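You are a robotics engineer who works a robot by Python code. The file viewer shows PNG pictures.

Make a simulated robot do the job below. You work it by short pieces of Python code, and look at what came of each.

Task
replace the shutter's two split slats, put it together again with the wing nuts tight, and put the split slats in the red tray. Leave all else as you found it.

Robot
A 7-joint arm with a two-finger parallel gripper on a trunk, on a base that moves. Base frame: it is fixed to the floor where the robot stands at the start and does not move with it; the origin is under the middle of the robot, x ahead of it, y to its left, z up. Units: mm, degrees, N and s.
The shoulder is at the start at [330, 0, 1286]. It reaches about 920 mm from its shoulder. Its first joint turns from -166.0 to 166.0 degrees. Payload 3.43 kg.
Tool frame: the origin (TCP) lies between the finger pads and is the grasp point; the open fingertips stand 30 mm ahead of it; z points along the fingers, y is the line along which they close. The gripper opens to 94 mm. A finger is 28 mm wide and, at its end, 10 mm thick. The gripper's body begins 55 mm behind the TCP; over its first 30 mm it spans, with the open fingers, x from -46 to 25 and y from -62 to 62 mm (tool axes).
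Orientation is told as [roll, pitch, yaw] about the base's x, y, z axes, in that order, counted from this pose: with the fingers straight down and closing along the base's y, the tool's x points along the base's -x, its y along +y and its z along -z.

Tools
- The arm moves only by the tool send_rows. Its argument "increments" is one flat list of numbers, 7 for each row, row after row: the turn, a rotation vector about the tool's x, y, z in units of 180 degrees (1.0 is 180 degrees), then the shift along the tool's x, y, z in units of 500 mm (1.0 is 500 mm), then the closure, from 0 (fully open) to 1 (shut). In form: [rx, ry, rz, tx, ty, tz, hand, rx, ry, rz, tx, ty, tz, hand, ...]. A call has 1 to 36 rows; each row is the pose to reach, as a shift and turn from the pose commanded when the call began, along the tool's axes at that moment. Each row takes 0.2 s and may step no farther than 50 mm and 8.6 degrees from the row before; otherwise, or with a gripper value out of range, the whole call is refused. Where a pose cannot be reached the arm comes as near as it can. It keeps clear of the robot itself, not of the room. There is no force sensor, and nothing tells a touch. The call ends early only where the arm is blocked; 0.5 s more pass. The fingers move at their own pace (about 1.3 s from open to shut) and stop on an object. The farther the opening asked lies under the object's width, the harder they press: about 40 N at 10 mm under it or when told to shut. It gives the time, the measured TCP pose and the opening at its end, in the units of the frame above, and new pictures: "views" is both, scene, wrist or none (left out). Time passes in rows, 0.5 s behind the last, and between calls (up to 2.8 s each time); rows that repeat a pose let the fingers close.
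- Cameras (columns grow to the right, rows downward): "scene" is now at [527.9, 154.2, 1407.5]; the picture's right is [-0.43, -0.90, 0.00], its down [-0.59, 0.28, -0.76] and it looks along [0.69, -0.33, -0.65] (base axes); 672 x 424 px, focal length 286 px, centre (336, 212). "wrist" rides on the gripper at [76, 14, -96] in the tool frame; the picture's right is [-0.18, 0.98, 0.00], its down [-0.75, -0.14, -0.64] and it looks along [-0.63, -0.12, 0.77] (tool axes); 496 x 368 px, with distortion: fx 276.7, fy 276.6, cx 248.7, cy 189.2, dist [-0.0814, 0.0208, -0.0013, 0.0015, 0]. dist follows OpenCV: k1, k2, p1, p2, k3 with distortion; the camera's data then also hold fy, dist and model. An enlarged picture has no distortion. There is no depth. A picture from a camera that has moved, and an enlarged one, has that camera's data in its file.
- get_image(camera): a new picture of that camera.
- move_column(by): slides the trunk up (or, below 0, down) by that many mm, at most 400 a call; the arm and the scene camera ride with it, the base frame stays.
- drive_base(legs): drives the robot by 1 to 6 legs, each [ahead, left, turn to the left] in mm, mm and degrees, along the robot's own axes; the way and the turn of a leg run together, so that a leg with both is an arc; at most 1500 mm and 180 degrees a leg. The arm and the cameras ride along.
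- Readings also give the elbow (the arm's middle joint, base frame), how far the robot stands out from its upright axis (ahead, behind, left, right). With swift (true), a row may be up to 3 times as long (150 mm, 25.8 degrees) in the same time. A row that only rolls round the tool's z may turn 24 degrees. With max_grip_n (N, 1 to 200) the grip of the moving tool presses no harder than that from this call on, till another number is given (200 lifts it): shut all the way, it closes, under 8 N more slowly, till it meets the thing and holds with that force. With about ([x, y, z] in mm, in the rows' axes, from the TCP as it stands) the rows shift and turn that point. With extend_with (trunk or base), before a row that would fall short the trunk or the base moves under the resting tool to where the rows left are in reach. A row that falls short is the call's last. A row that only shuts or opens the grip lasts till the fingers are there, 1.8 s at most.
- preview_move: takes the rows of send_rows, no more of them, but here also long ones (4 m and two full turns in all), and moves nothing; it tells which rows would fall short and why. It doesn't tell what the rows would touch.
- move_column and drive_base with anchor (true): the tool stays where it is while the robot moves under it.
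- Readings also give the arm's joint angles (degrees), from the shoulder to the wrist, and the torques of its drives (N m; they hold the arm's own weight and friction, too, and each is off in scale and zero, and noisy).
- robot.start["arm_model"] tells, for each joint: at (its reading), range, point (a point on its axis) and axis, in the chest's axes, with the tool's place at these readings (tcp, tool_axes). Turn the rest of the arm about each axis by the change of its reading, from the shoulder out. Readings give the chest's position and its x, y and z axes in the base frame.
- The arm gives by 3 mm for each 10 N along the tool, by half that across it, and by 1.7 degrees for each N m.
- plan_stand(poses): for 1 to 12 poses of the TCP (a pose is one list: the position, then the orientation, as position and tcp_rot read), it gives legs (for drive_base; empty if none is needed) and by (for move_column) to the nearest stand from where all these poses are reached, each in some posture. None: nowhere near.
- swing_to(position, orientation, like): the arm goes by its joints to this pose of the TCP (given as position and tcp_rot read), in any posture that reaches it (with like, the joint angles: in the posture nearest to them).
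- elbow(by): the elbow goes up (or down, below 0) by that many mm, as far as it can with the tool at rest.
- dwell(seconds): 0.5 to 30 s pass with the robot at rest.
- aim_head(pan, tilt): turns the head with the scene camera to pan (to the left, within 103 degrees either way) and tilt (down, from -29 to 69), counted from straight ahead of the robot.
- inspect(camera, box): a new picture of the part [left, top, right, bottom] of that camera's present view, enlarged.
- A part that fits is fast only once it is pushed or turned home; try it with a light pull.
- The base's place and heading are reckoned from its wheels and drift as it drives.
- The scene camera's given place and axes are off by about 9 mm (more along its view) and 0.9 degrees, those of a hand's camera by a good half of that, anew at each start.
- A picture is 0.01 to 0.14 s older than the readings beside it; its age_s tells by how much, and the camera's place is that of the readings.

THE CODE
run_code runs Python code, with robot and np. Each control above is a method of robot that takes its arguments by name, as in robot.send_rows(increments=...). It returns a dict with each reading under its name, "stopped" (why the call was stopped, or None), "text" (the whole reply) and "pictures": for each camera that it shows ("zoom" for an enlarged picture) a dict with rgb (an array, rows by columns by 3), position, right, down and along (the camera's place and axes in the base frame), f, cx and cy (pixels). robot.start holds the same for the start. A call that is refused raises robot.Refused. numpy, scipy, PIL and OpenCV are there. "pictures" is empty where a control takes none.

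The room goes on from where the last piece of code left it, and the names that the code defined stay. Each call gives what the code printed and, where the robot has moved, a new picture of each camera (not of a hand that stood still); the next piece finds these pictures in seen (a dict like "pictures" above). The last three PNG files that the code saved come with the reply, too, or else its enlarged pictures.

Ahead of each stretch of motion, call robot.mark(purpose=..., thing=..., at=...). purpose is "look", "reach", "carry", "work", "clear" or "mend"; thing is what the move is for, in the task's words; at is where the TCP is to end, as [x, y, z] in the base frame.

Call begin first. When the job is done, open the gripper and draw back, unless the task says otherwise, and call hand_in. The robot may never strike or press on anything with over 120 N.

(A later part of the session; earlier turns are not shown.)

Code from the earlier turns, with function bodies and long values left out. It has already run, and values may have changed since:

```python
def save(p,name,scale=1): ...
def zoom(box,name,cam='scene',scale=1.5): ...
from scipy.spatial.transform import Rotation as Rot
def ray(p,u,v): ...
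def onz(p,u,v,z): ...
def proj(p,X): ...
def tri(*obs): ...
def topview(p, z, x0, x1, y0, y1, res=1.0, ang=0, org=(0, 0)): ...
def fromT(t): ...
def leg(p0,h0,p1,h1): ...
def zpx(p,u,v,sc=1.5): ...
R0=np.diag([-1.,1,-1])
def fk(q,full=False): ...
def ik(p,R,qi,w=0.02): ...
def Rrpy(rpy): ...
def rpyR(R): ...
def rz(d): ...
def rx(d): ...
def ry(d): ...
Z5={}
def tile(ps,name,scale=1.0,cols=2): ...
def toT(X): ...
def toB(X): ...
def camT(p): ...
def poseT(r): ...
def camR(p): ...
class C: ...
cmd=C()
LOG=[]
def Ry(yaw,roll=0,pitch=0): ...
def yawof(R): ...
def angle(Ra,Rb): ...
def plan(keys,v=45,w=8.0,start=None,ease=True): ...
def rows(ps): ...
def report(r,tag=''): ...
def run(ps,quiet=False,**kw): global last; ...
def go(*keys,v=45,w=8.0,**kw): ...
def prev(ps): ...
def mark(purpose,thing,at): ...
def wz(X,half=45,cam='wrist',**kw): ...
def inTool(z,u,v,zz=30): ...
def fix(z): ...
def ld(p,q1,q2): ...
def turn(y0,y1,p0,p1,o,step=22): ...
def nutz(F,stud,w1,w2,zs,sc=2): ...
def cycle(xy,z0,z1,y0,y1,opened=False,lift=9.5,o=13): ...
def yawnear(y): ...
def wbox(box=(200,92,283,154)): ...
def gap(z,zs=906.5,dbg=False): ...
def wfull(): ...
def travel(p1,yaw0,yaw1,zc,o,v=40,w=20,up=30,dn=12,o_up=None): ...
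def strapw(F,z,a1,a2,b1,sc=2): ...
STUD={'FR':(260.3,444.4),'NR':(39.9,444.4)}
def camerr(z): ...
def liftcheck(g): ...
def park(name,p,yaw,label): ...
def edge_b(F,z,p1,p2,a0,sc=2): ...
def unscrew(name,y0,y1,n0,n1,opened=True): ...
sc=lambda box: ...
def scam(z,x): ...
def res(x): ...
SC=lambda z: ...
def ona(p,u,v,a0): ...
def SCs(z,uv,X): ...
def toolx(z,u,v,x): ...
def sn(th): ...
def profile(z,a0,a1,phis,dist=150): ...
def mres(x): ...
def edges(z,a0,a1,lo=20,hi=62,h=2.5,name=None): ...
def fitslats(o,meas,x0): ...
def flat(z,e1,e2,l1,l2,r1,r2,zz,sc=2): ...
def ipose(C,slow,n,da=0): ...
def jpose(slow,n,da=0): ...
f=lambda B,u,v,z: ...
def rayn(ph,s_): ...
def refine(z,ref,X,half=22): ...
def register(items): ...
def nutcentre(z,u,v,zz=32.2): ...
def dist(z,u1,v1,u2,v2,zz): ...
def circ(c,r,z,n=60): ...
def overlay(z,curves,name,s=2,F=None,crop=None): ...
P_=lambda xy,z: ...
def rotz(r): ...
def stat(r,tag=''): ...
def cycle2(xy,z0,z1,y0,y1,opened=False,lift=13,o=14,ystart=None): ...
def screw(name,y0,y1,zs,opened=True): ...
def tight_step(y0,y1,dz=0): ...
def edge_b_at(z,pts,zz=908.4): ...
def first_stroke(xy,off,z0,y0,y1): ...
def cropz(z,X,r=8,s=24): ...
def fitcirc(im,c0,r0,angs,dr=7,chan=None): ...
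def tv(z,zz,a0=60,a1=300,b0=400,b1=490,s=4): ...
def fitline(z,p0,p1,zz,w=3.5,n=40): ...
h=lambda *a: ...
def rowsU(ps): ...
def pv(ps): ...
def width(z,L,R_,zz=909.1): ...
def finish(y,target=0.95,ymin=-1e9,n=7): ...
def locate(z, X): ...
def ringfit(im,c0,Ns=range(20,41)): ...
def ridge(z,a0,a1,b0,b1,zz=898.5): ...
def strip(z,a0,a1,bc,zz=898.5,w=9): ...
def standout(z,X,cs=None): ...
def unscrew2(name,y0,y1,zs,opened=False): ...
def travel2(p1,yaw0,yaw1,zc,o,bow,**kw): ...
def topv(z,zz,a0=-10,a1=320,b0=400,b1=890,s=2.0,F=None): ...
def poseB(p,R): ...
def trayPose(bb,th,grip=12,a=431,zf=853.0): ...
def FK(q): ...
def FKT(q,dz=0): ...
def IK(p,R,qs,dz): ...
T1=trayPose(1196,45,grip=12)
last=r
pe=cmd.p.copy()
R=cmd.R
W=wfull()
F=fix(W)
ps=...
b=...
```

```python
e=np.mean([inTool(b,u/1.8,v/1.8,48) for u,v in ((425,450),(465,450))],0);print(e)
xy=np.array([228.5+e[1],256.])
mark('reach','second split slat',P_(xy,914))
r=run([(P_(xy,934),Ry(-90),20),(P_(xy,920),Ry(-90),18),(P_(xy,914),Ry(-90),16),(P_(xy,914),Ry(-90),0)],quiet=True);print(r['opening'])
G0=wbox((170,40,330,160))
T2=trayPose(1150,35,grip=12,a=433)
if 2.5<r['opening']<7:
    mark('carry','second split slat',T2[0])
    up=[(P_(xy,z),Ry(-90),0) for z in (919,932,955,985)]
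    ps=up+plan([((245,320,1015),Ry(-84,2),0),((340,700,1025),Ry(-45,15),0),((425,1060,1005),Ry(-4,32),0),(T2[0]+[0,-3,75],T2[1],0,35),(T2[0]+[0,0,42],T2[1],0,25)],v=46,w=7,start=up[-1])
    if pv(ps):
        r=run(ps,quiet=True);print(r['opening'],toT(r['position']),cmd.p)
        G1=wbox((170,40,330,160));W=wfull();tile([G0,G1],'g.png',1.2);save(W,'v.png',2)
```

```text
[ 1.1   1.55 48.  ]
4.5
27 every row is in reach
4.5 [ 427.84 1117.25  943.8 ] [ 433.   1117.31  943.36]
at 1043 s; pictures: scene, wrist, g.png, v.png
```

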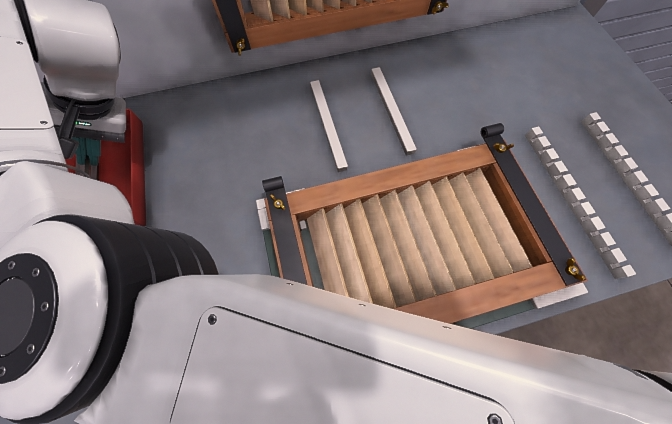

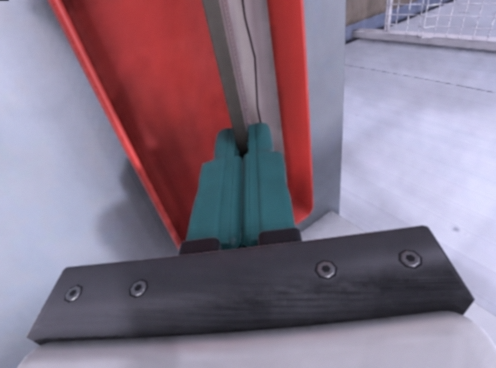

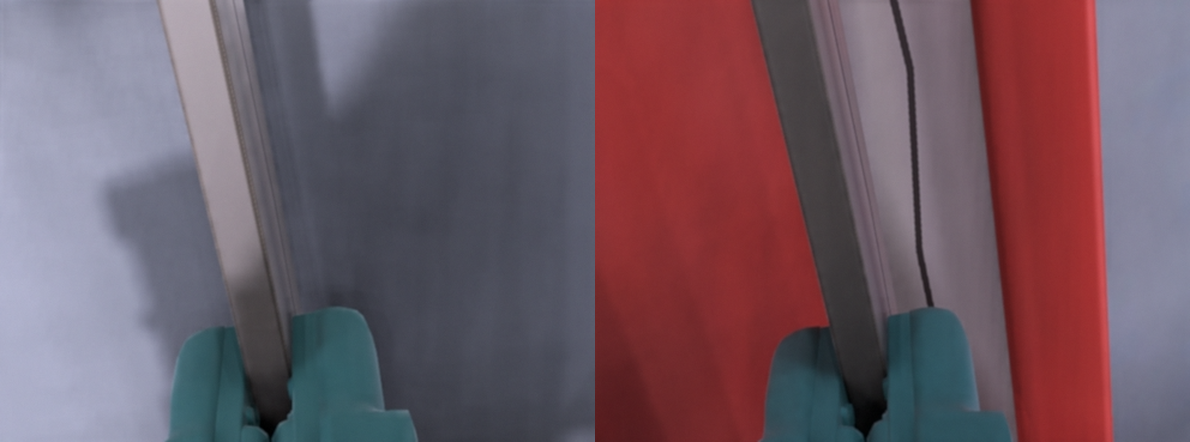

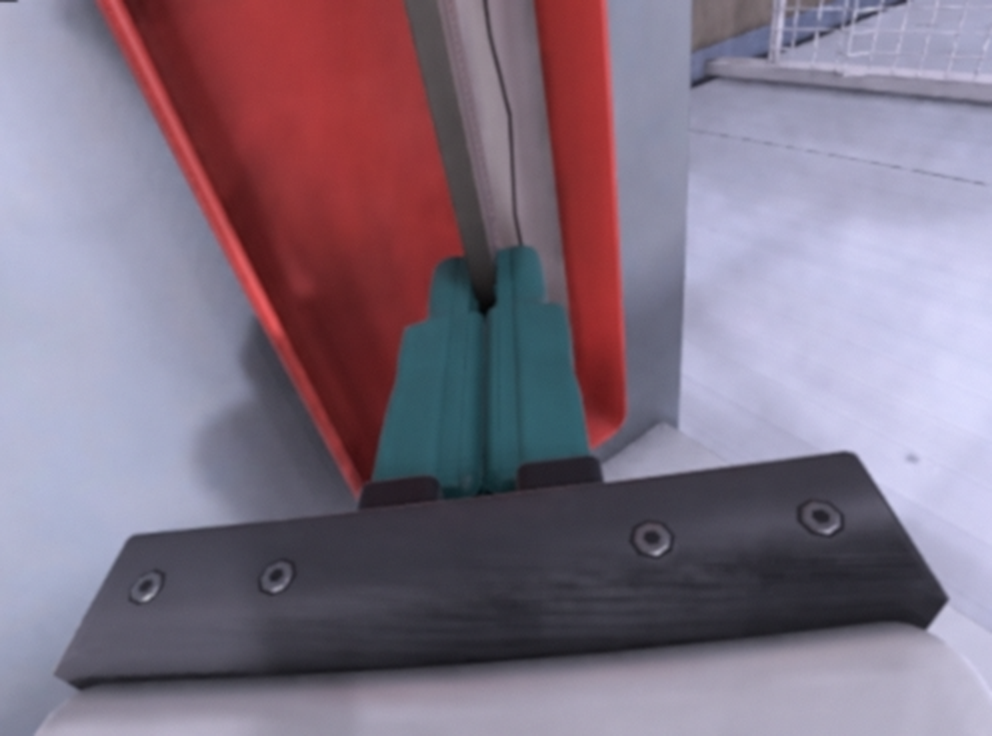

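```python
pe=T2[0]+[0,1,-0.5];R=T2[1];d=R[:,2]
r=run([(pe+[0,0,26],R,0),(pe+[0,0,8],R,0),(pe,R,0),(pe,R,0)],quiet=True);print(r['opening'],toT(r['position']),pe)
mark('clear','second split slat',pe+[0,-45,110])
ps=[(pe,R,15),(pe+[0,-4,0.5],R,15),(pe+[0,-9,3],R,15),(pe+[0,-16,14],R,16),(pe+[0,-28,42],R,22),(pe+[0,-40,85],R,35),(pe+[0,-45,110],R,45)]
r=run(ps,quiet=True);W=wfull();save(W,'v.png',2)
```

```text
4.5 [ 427.93 1118.69  902.1 ] [ 433.   1118.31  900.86]
at 1047 s; pictures: scene, wrist, v.png
```

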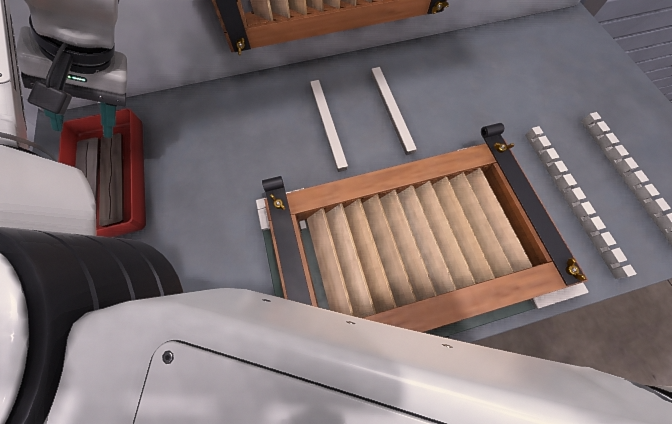

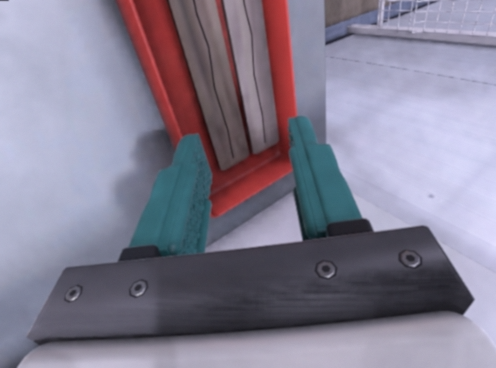

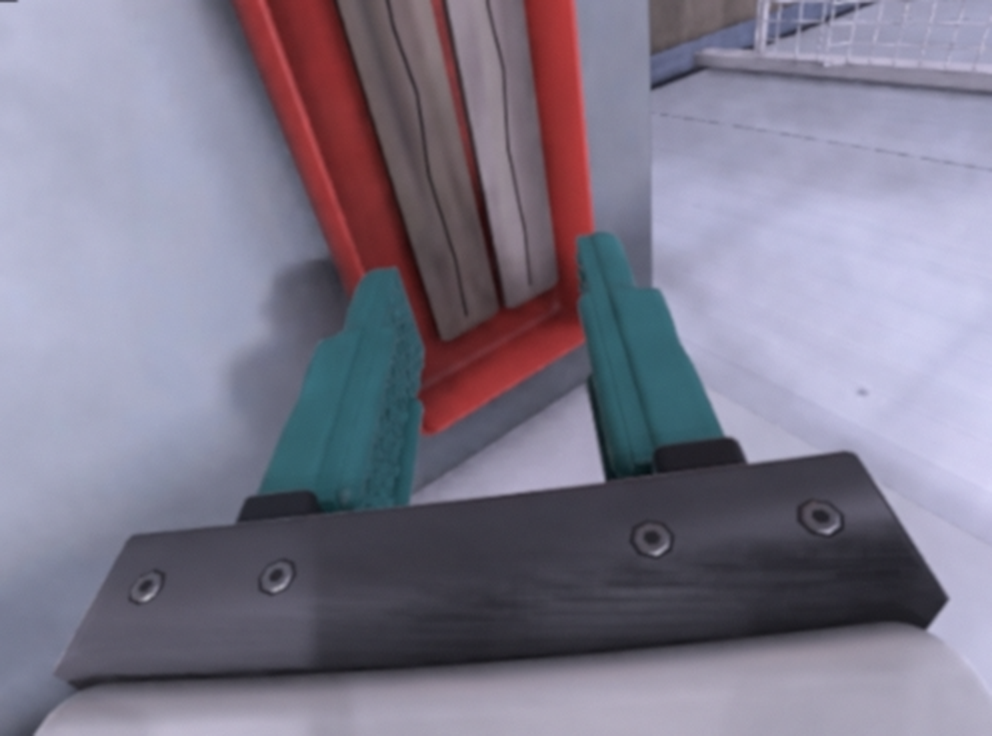

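```python
pf=np.array([130,1050,1060.]);Rf=Ry(25,5)
q,e=IK(pf,Rf,np.array(last['joint angles']),-165);print(np.round(q),e,np.round(FKT(q,-165)[2]))
mark('clear','shutter and red tray',pf)
ps=plan([(pf,Rf,94)],v=45,w=7)
if pv(ps):
    r=run(ps,quiet=True);print(r['opening'],toT(r['elbow']),r['joint angles'])
    Zf={k:sc(bx) for k,bx in dict(all=(240,110,610,400),FL=(245,178,315,226),NL=(275,325,345,373),FR=(470,118,540,166),NR=(540,245,610,293),tray=(20,100,220,250)).items()}
    save(Zf['all'],'v.png',2);tile([Zf[k] for k in ('FL','FR','NL','NR')],'g.png',1.0)
```

```text
[-101.   72.   65.   98.  -69. -114.   -3.] 0.0016404685174101357 [[ -73.  607. 1334.]
 [ -73.  607. 1234.]
 [-109.  707. 1200.]
 [-164.  955. 1135.]
 [ -83. 1023. 1171.]
 [ 130. 1032. 1264.]
 [ 130. 1038. 1194.]]
8 every row is in reach
93.5 [-192.12  961.74 1211.5 ] [-105.4, 86.0, 79.7, 97.5, -82.3, -99.3, -6.8]
at 1049 s; pictures: scene, wrist, v.png, g.png
```

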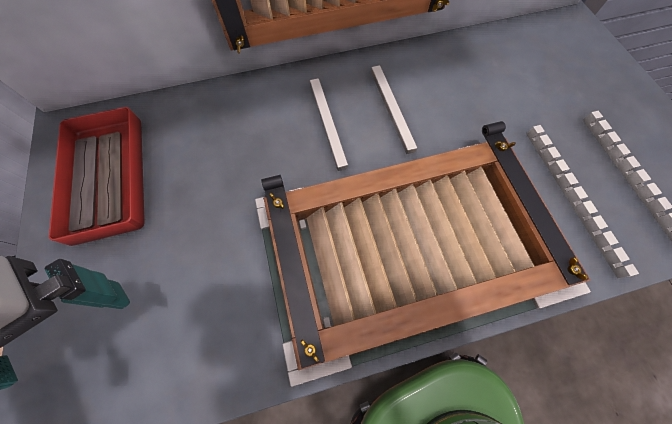

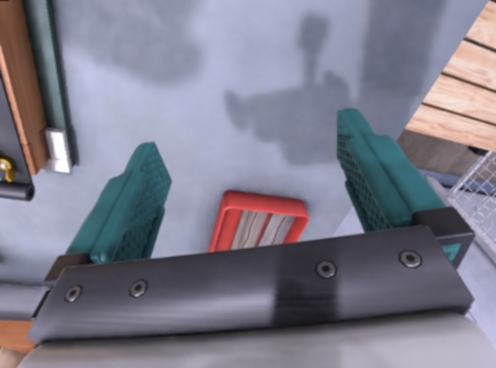

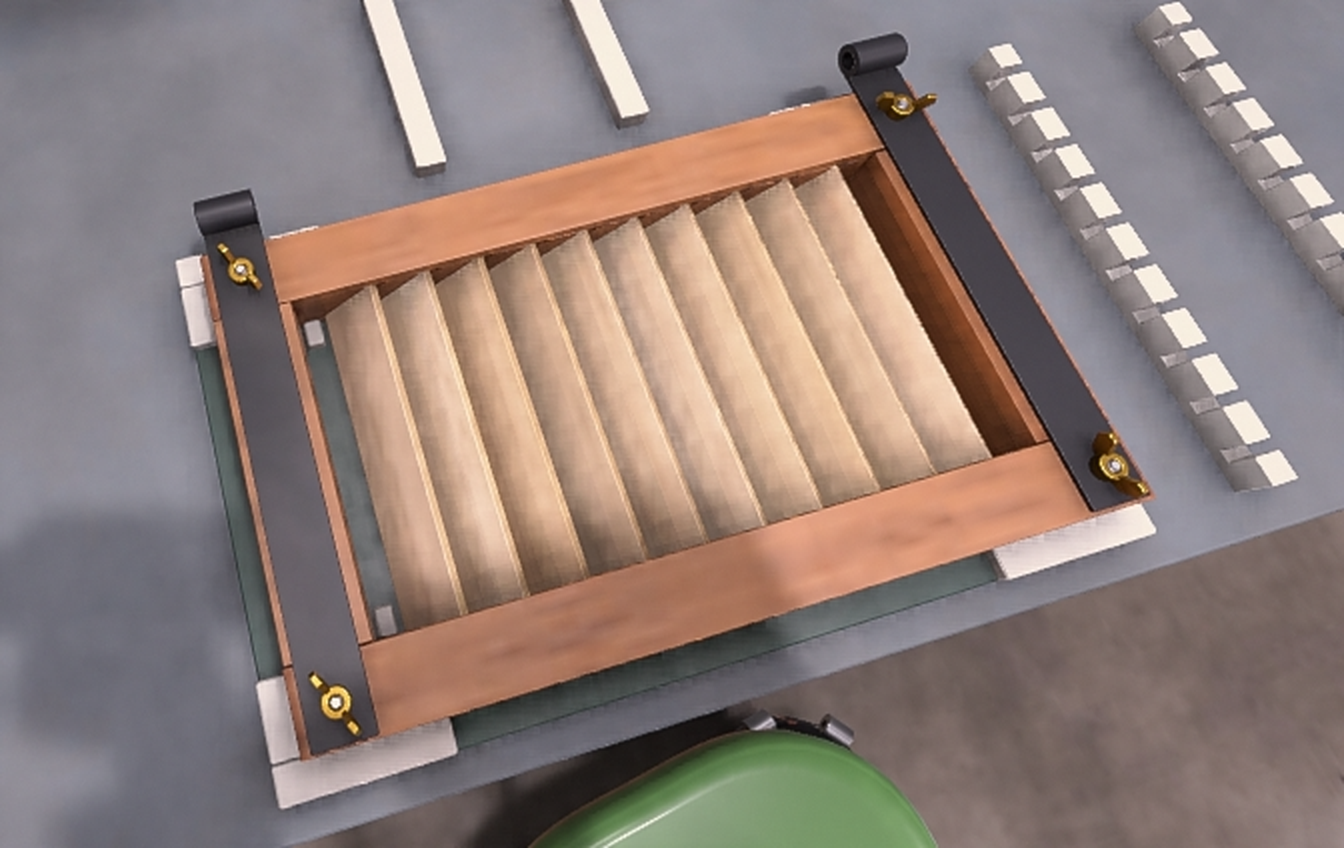

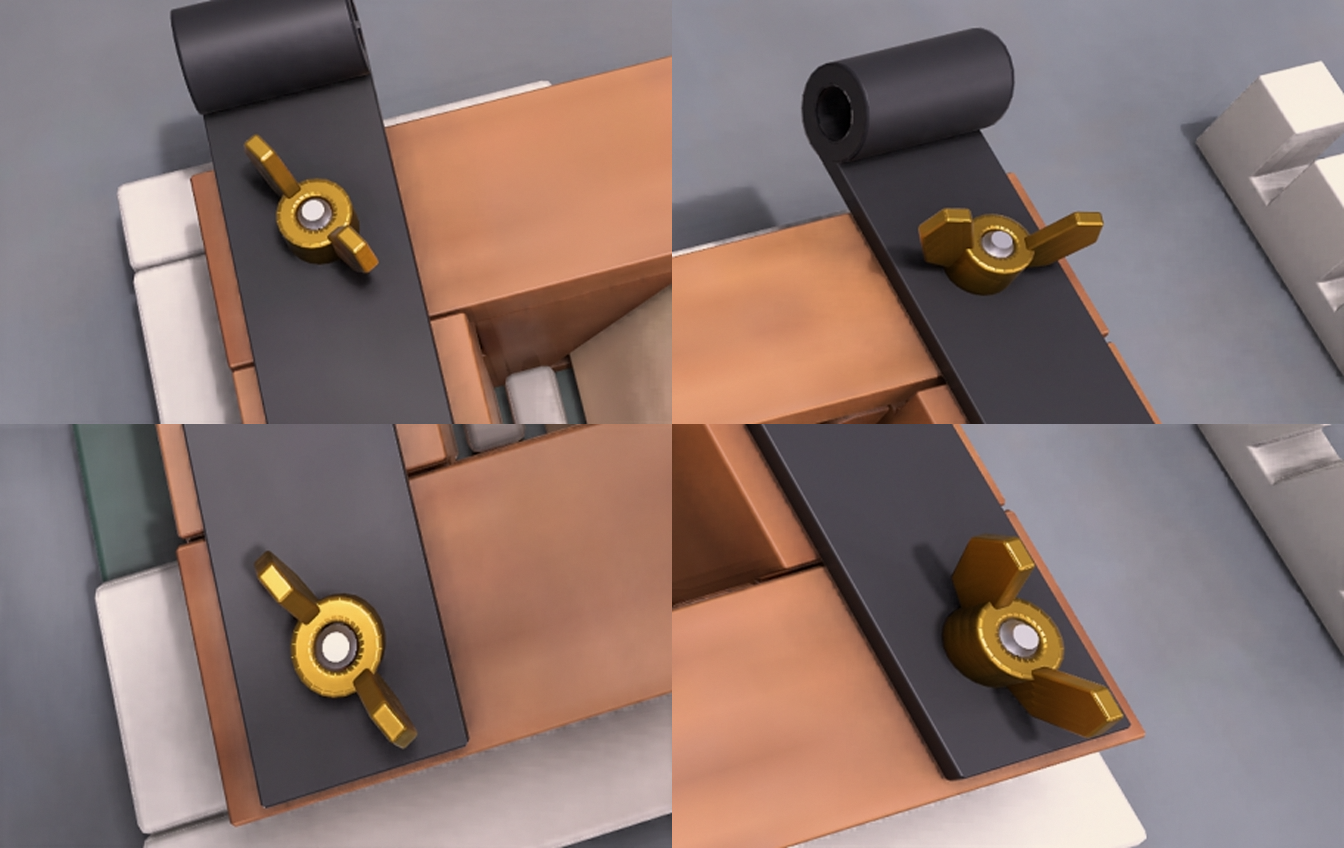

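```python
tile([Z5[k] for k in ('FL','FR','NL','NR')],'v.png',1.0)
def wy(z,a,b):
    q=SC(z);A=onz(q,a[0],a[1],925);B=onz(q,b[0],b[1],925);d=B-A;return round(np.degrees(np.arctan2(d[1],d[0]))%180,1),np.round((A+B)/2,1),round(np.linalg.norm(d),1)
print('FL',wy(Zf['FL'],(256,147),(356,246)))
print('FR',wy(Zf['FR'],(958-672,215),(1088-672,219)))
print('NL',wy(Zf['NL'],(270,571-424),(398,722-424)))
print('NR',wy(Zf['NR'],(1018-672,556-424),(1107-672,702-424)))
save(Zf['tray'],'g.png',1.5)
```

```text
FL (np.float64(29.4), array([343.4, 856.8, 925. ]), np.float64(38.2))
FR (np.float64(72.3), array([343.5, 295.8, 925. ]), np.float64(35.0))
NL (np.float64(28.6), array([ 33.7, 857. , 925. ]), np.float64(39.2))
NR (np.float64(0.9), array([ 31.5, 295.9, 925. ]), np.float64(34.6))
at 1049 s; pictures: v.png, g.png
```

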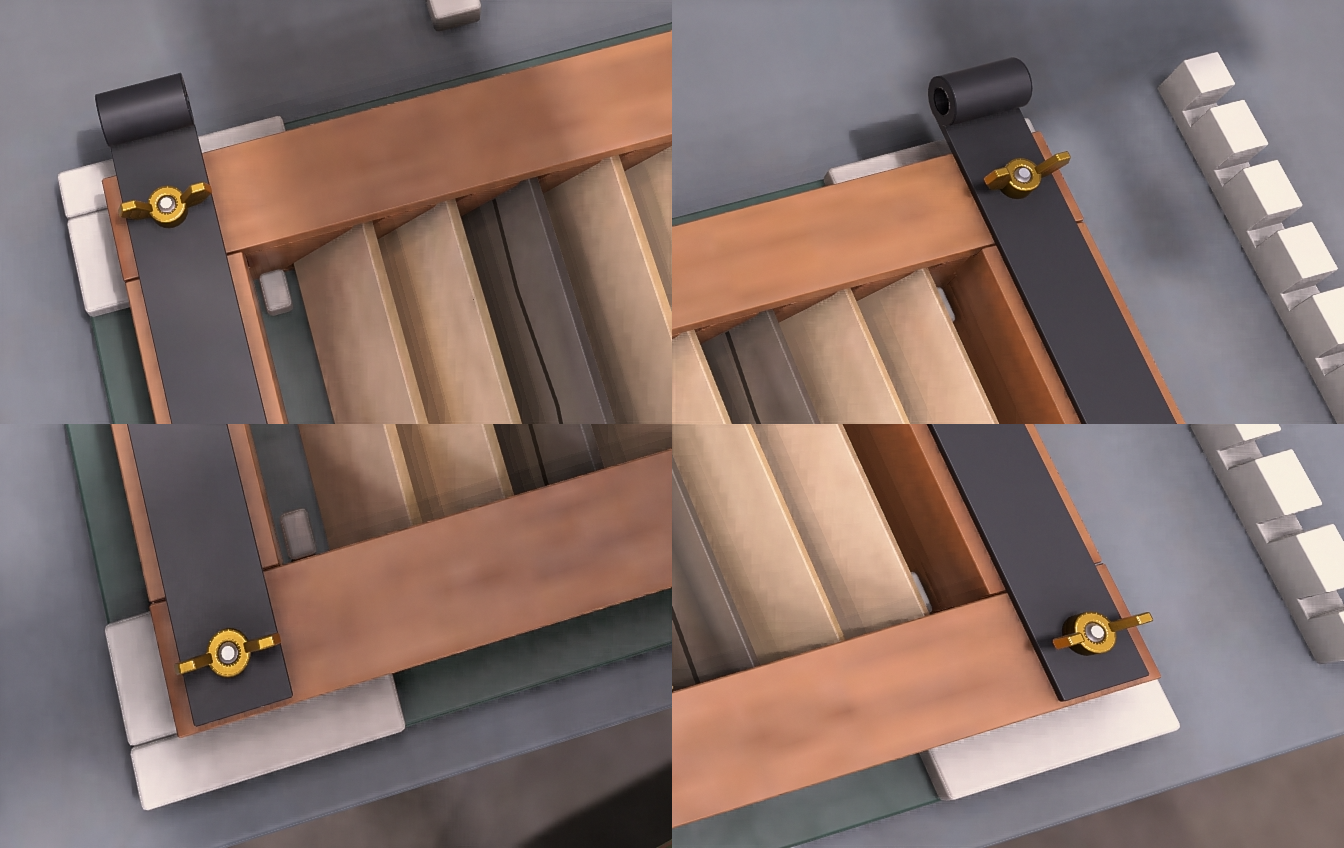

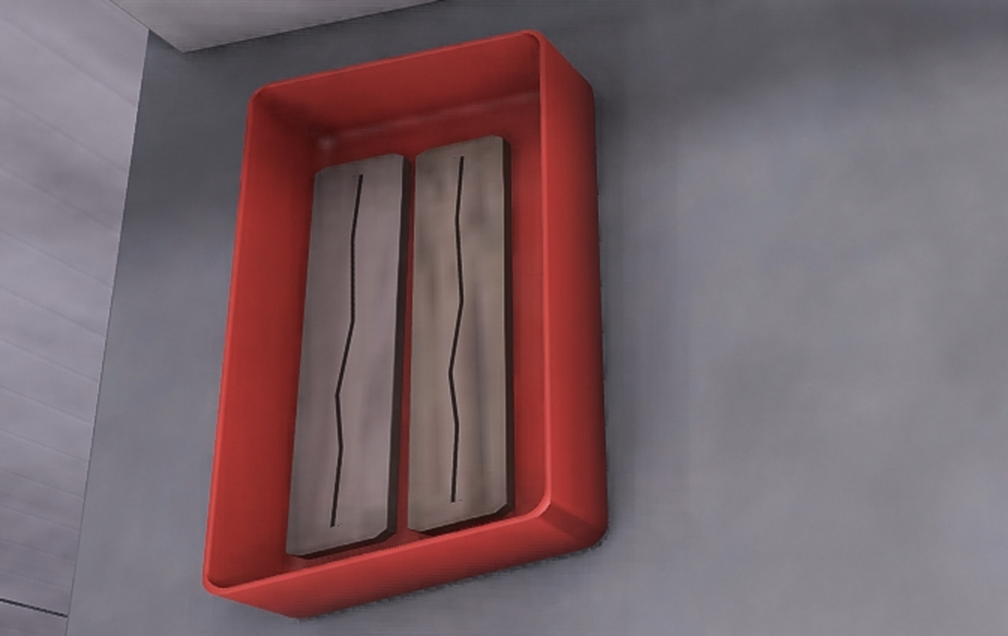

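```python
for k,l in enumerate(LOG):
    p=l[0];n=[s for s in STUD if np.linalg.norm(p[:2]-np.array(STUD[s]))<6]
    if n and l[2]==0 and p[2]<965:
        r=l[3];Rm=poseT(r)[1];rz_=np.degrees(Rot.from_matrix(Rm@l[1].T).as_rotvec())[2]
        yaw=np.degrees(np.arctan2(*(l[1]@R0.T)[[1,0],0]))
        print(k,n[0],'z%.1f'%p[2],'yaw%.0f'%yaw,'o',r['opening'],'rz%.1f'%rz_,'tq',r['joint torques'][6],'t',r['clock'])
```

```text
t 115.1
28 NR z950.2 yaw-90 o 2.2 rz0.3 tq 0.34 t 121.4
29 NR z950.6 yaw-90 o 2.2 rz0.2 tq 0.27 t 127.5
30 NR z951.1 yaw-90 o 2.2 rz0.3 tq 0.35 t 133.6
31 NR z951.6 yaw-90 o 2.2 rz0.4 tq 0.29 t 139.9
32 NR z952.1 yaw-90 o 2.2 rz0.2 tq 0.34 t 146.2
33 NR z952.6 yaw-90 o 2.2 rz0.2 tq 0.31 t 152.1
34 NR z953.0 yaw-90 o 2.2 rz0.2 tq 0.32 t 158.2
35 NR z954.8 yaw-90 o 2.2 rz0.2 tq 0.22 t 164.3
36 NR z955.3 yaw-90 o 2.2 rz0.2 tq 0.38 t 170.4
37 NR z958.3 yaw-90 o 2.2 rz-0.0 tq 0.37 t 171.1
47 NL z948.7 yaw-90 o 2.2 rz-0.2 tq 0.34 t 193.5
48 NL z949.2 yaw90 o 2.1 rz0.2 tq 0.4 t 196.3
50 NL z949.7 yaw90 o 2.4 rz0.2 tq 0.19 t 202.8
51 NL z950.2 yaw90 o 2.4 rz-0.0 tq 0.42 t 209.4
52 NL z950.7 yaw90 o 2.4 rz0.2 tq 0.34 t 215.6
53 NL z951.2 yaw90 o 2.4 rz0.2 tq 0.27 t 221.8
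54 NL z951.7 yaw90 o 2.4 rz0.4 tq 0.26 t 228.2
55 NL z952.2 yaw90 o 2.4 rz0.2 tq 0.31 t 234.1
56 NL z952.7 yaw90 o 2.4 rz0.3 tq 0.26 t 240.4
57 NL z953.2 yaw90 o 2.4 rz0.0 tq 0.35 t 246.7
58 NL z955.1 yaw90 o 2.4 rz0.4 tq 0.18 t 252.7
59 NL z955.6 yaw90 o 2.4 rz0.1 tq 0.31 t 259.0
60 NL z958.6 yaw90 o 2.4 rz-0.1 tq 0.44 t 259.8
64 FL z948.7 yaw-90 o 2.3 rz0.0 tq 0.45 t 269.0
65 FL z949.2 yaw90 o 2.3 rz-0.2 tq 0.29 t 271.6
67 FL z948.6 yaw90 o 1.9 rz0.4 tq 0.36 t 277.9
68 FL z949.1 yaw90 o 1.9 rz0.4 tq 0.4 t 284.0
69 FL z949.6 yaw90 o 1.9 rz0.3 tq 0.31 t 290.2
70 FL z950.1 yaw90 o 1.9 rz0.1 tq 0.32 t 296.3
71 FL z950.6 yaw90 o 1.9 rz0.1 tq 0.28 t 302.5
72 FL z951.1 yaw90 o 1.9 rz0.1 tq 0.29 t 308.6
73 FL z951.6 yaw90 o 1.9 rz0.1 tq 0.23 t 314.5
74 FL z952.1 yaw90 o 1.9 rz0.1 tq 0.29 t 320.6
75 FL z954.0 yaw90 o 1.9 rz0.4 tq 0.26 t 326.7
76 FL z954.5 yaw90 o 1.9 rz0.1 tq 0.28 t 333.2
77 FL z957.5 yaw90 o 1.9 rz0.1 tq 0.34 t 333.8
156 FL z952.0 yaw90 o 2.5 rz-0.0 tq 0.35 t 496.9
157 FL z950.6 yaw-90 o 2.5 rz0.4 tq 0.46 t 499.6
159 FL z950.8 yaw-90 o 2.2 rz-0.0 tq 0.37 t 505.8
160 FL z950.3 yaw-90 o 2.2 rz-0.0 tq 0.37 t 512.0
161 FL z949.8 yaw-90 o 0.0 rz0.4 tq 0.3 t 517.9
163 FL z950.5 yaw-90 o 2.3 rz-0.0 tq 0.3 t 524.4
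165 FL z950.0 yaw-90 o 2.2 rz-0.1 tq 0.37 t 530.8
166 FL z949.5 yaw-90 o 2.2 rz-0.3 tq 0.41 t 537.0
167 FL z949.0 yaw-90 o 2.2 rz-0.3 tq 0.41 t 543.1
168 FL z948.5 yaw-90 o 2.2 rz-0.4 tq 0.24 t 549.5
169 FL z948.1 yaw-20 o 2.2 rz-0.0 tq 0.41 t 555.0
170 FL z947.9 yaw-90 o 2.2 rz-0.0 tq 0.41 t 556.4
171 FL z947.8 yaw-130 o 2.3 rz0.3 tq 0.51 t 557.3
172 FL z947.7 yaw-165 o 2.3 rz0.9 tq 1.0 t 558.2
173 FL z947.7 yaw-178 o 2.7 rz1.3 tq 1.1 t 559.0
174 FL z947.7 yaw175 o 2.6 rz1.4 tq 1.19 t 559.7
179 NL z962.0 yaw90 o 2.3 rz0.0 tq 0.31 t 569.4
180 NL z952.0 yaw90 o 2.3 rz0.0 tq 0.34 t 570.5
181 NL z951.2 yaw-90 o 2.3 rz0.2 tq 0.43 t 572.9
183 NL z951.7 yaw-90 o 2.2 rz0.1 tq 0.46 t 579.4
184 NL z951.2 yaw-90 o 2.2 rz-0.2 tq 0.45 t 585.6
185 NL z950.7 yaw-90 o 2.2 rz-0.1 tq 0.41 t 592.3
186 NL z950.2 yaw-90 o 2.2 rz-0.1 tq 0.29 t 598.4
187 NL z949.7 yaw-90 o 2.2 rz-0.1 tq 0.46 t 604.7
188 NL z949.2 yaw-90 o 2.2 rz0.0 tq 0.39 t 610.9
189 NL z948.7 yaw-90 o 2.2 rz-0.3 tq 0.45 t 617.2
190 NL z948.2 yaw-90 o 2.2 rz-0.3 tq 0.3 t 623.6
191 NL z947.6 yaw-90 o 2.2 rz0.2 tq 0.37 t 629.9
192 NL z947.3 yaw10 o 2.7 rz1.0 tq 1.0 t 635.2
193 NL z947.3 yaw-10 o 2.4 rz1.7 tq 1.29 t 635.9
194 NL z947.3 yaw-20 o 2.7 rz1.9 tq 1.5 t 636.7
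205 NR z952.8 yaw0 o 2.0 rz-0.1 tq 0.36 t 661.5
206 NR z952.0 yaw160 o 2.0 rz-0.1 tq 0.3 t 664.1
208 NR z952.2 yaw160 o 2.2 rz-0.1 tq 0.34 t 670.6
209 NR z951.7 yaw160 o 2.2 rz-0.0 tq 0.37 t 676.9
210 NR z951.2 yaw160 o 2.2 rz-0.1 tq 0.36 t 683.0
211 NR z950.7 yaw160 o 2.2 rz-0.2 tq 0.49 t 689.5
212 NR z950.2 yaw160 o 2.2 rz0.2 tq 0.21 t 696.2
213 NR z949.7 yaw160 o 2.2 rz-0.1 tq 0.39 t 702.5
214 NR z949.2 yaw160 o 2.2 rz-0.0 tq 0.41 t 708.7
215 NR z948.7 yaw160 o 2.2 rz0.1 tq 0.48 t 714.9
216 NR z948.1 yaw115 o 8.6 rz4.9 tq 0.48 t 721.8
218 NR z948.2 yaw180 o 4.9 rz-0.1 tq 0.36 t 726.4
219 NR z949.8 yaw180 o 4.8 rz0.0 tq 0.39 t 726.9
220 NR z949.8 yaw180 o 4.8 rz0.0 tq 0.32 t 728.1
221 NR z949.5 yaw180 o 12.4 rz0.0 tq 0.39 t 730.1
222 NR z950.6 yaw180 o 2.1 rz-0.1 tq 0.41 t 732.4
223 NR z950.6 yaw172 o 4.2 rz2.5 tq 1.52 t 733.1
228 FR z953.8 yaw90 o 2.2 rz0.2 tq 0.39 t 744.6
229 FR z952.9 yaw-90 o 2.2 rz0.1 tq 0.33 t 747.1
231 FR z953.1 yaw-90 o 2.0 rz0.2 tq 0.36 t 753.5
232 FR z953.2 yaw-90 o 2.0 rz0.4 tq 0.31 t 760.3
233 FR z952.7 yaw-90 o 2.0 rz0.1 tq 0.4 t 766.7
234 FR z952.2 yaw-90 o 2.0 rz0.1 tq 0.45 t 773.0
235 FR z951.7 yaw-90 o 2.0 rz-0.0 tq 0.37 t 779.2
236 FR z951.2 yaw-90 o 2.0 rz0.3 tq 0.32 t 785.5
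237 FR z950.8 yaw-90 o 2.0 rz-0.1 tq 0.38 t 791.8
238 FR z950.5 yaw-90 o 2.0 rz0.3 tq 0.46 t 798.2
239 FR z950.8 yaw-30 o 2.0 rz0.5 tq 0.43 t 804.7
240 FR z950.8 yaw-80 o 2.0 rz0.2 tq 0.28 t 806.4
241 FR z950.8 yaw-130 o 11.6 rz2.5 tq 1.77 t 807.6
243 FR z950.8 yaw-107 o 2.5 rz0.0 tq 0.33 t 810.8
244 FR z950.8 yaw-101 o 2.0 rz0.0 tq 0.15 t 811.6
245 FR z950.8 yaw-92 o 2.0 rz0.1 tq 0.15 t 812.3
246 FR z950.8 yaw-57 o 2.0 rz0.0 tq 0.24 t 813.2
247 FR z950.8 yaw-85 o 2.0 rz0.4 tq 0.33 t 814.6
248 FR z950.8 yaw-96 o 2.0 rz0.4 tq 0.55 t 815.4
249 FR z950.8 yaw-104 o 2.0 rz0.4 tq 0.59 t 816.1
250 FR z950.8 yaw-110 o 2.4 rz1.4 tq 1.1 t 816.8
251 FR z950.8 yaw-116 o 4.6 rz2.5 tq 1.67 t 817.4
254 FL z949.4 yaw-3 o 2.0 rz0.6 tq 0.31 t 825.6
255 FL z949.4 yaw5 o 2.7 rz-1.9 tq -0.7 t 826.3
256 FL z949.5 yaw60 o 2.2 rz-0.4 tq 0.01 t 827.5
257 FL z949.8 yaw125 o 2.1 rz0.6 tq 0.37 t 828.9
258 FL z949.7 yaw88 o 2.1 rz0.4 tq 0.27 t 830.5
259 FL z949.7 yaw72 o 2.2 rz0.6 tq 0.54 t 831.4
260 FL z949.6 yaw56 o 2.2 rz1.1 tq 0.82 t 832.2
261 FL z949.6 yaw40 o 2.2 rz1.0 tq 0.98 t 833.0
262 FL z949.7 yaw90 o 2.1 rz-0.4 tq 0.25 t 834.1
263 FL z949.9 yaw90 o 2.1 rz0.2 tq 0.26 t 840.3
264 FL z949.9 yaw90 o 2.1 rz0.2 tq 0.28 t 846.5
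265 FL z950.2 yaw90 o 2.1 rz0.1 tq 0.36 t 852.8
266 FL z950.7 yaw90 o 2.1 rz0.2 tq 0.32 t 858.9
267 FL z951.2 yaw90 o 2.1 rz0.7 tq 0.19 t 865.0
268 FL z951.7 yaw90 o 2.1 rz0.6 tq 0.33 t 871.3
269 FL z952.2 yaw90 o 2.1 rz0.5 tq 0.31 t 877.6
270 FL z952.7 yaw90 o 2.1 rz0.4 tq 0.32 t 883.9
271 FL z953.2 yaw90 o 2.1 rz0.7 tq 0.35 t 890.2
272 FL z953.5 yaw90 o 2.1 rz0.4 tq 0.41 t 897.2
273 FL z957.0 yaw90 o 2.1 rz0.4 tq 0.32 t 897.7
274 FL z956.3 yaw90 o 2.1 rz0.2 tq 0.42 t 903.9
275 FL z959.3 yaw90 o 2.1 rz0.0 tq 0.41 t 904.4
276 FL z953.0 yaw90 o 2.2 rz0.0 tq 0.4 t 905.6
277 FL z952.2 yaw-90 o 2.1 rz-0.0 tq 0.45 t 908.4
279 FL z951.8 yaw-90 o 2.1 rz0.3 tq 0.34 t 914.8
280 FL z951.3 yaw-90 o 2.1 rz0.3 tq 0.39 t 921.0
281 FL z950.8 yaw-90 o 2.1 rz0.3 tq 0.45 t 927.2
282 FL z950.3 yaw-90 o 2.1 rz0.4 tq 0.36 t 933.4
283 FL z949.8 yaw-90 o 2.1 rz-0.1 tq 0.26 t 939.6
284 FL z949.3 yaw-90 o 2.1 rz0.2 tq 0.4 t 946.0
285 FL z948.8 yaw-90 o 2.1 rz0.0 tq 0.4 t 952.6
286 FL z948.7 yaw-90 o 2.1 rz0.2 tq 0.47 t 958.7
287 FL z949.0 yaw-60 o 2.1 rz0.0 tq 0.45 t 965.2
288 FL z949.0 yaw-84 o 2.1 rz0.4 tq 0.4 t 966.1
289 FL z948.9 yaw-96 o 2.2 rz0.1 tq 0.52 t 967.0
290 FL z948.9 yaw-108 o 2.2 rz0.3 tq 0.56 t 967.8
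291 FL z948.9 yaw-120 o 2.2 rz0.8 tq 0.7 t 968.5
292 FL z948.9 yaw-134 o 2.2 rz1.2 tq 0.61 t 969.2
293 FL z949.1 yaw-55 o 2.1 rz0.3 tq 0.34 t 970.5
296 NL z947.8 yaw-16 o 2.4 rz0.1 tq 0.44 t 976.9
297 NL z947.8 yaw-6 o 3.8 rz-2.0 tq -0.88 t 977.7
298 NL z948.2 yaw130 o 2.3 rz0.4 tq 0.32 t 979.7
301 NR z950.2 yaw180 o 2.3 rz-0.1 tq 0.46 t 986.6
302 NR z950.2 yaw-173 o 2.4 rz-0.0 tq 0.22 t 987.4
303 NR z950.9 yaw60 o 2.4 rz0.2 tq 0.34 t 990.4
304 NR z950.2 yaw-155 o 2.4 rz0.1 tq 0.43 t 993.1
305 NR z950.2 yaw-170 o 2.4 rz0.1 tq 0.44 t 994.1
306 NR z950.2 yaw-178 o 2.4 rz0.4 tq 0.31 t 994.8
307 NR z950.2 yaw174 o 3.1 rz2.3 tq 1.5 t 995.6
310 NL z948.3 yaw130 o 2.5 rz0.0 tq 0.4 t 1002.1
311 NL z948.0 yaw68 o 2.3 rz0.4 tq 0.51 t 1003.5
312 NL z948.0 yaw48 o 2.3 rz0.8 tq 0.89 t 1004.2
313 NL z947.9 yaw35 o 2.5 rz1.1 tq 0.88 t 1005.0
314 NL z947.9 yaw25 o 2.5 rz1.5 tq 1.14 t 1005.9
317 FL z949.2 yaw-55 o 2.1 rz0.3 tq 0.35 t 1010.4
318 FL z948.9 yaw-125 o 2.1 rz0.8 tq 0.77 t 1011.8
319 FL z948.9 yaw-143 o 2.4 rz1.1 tq 1.06 t 1012.8
320 FL z948.8 yaw-153 o 2.4 rz1.3 tq 1.1 t 1013.6
at 1049 s; pictures: none, as the robot has not moved
```

Request:
hand_in()

```text
Handed in.
```

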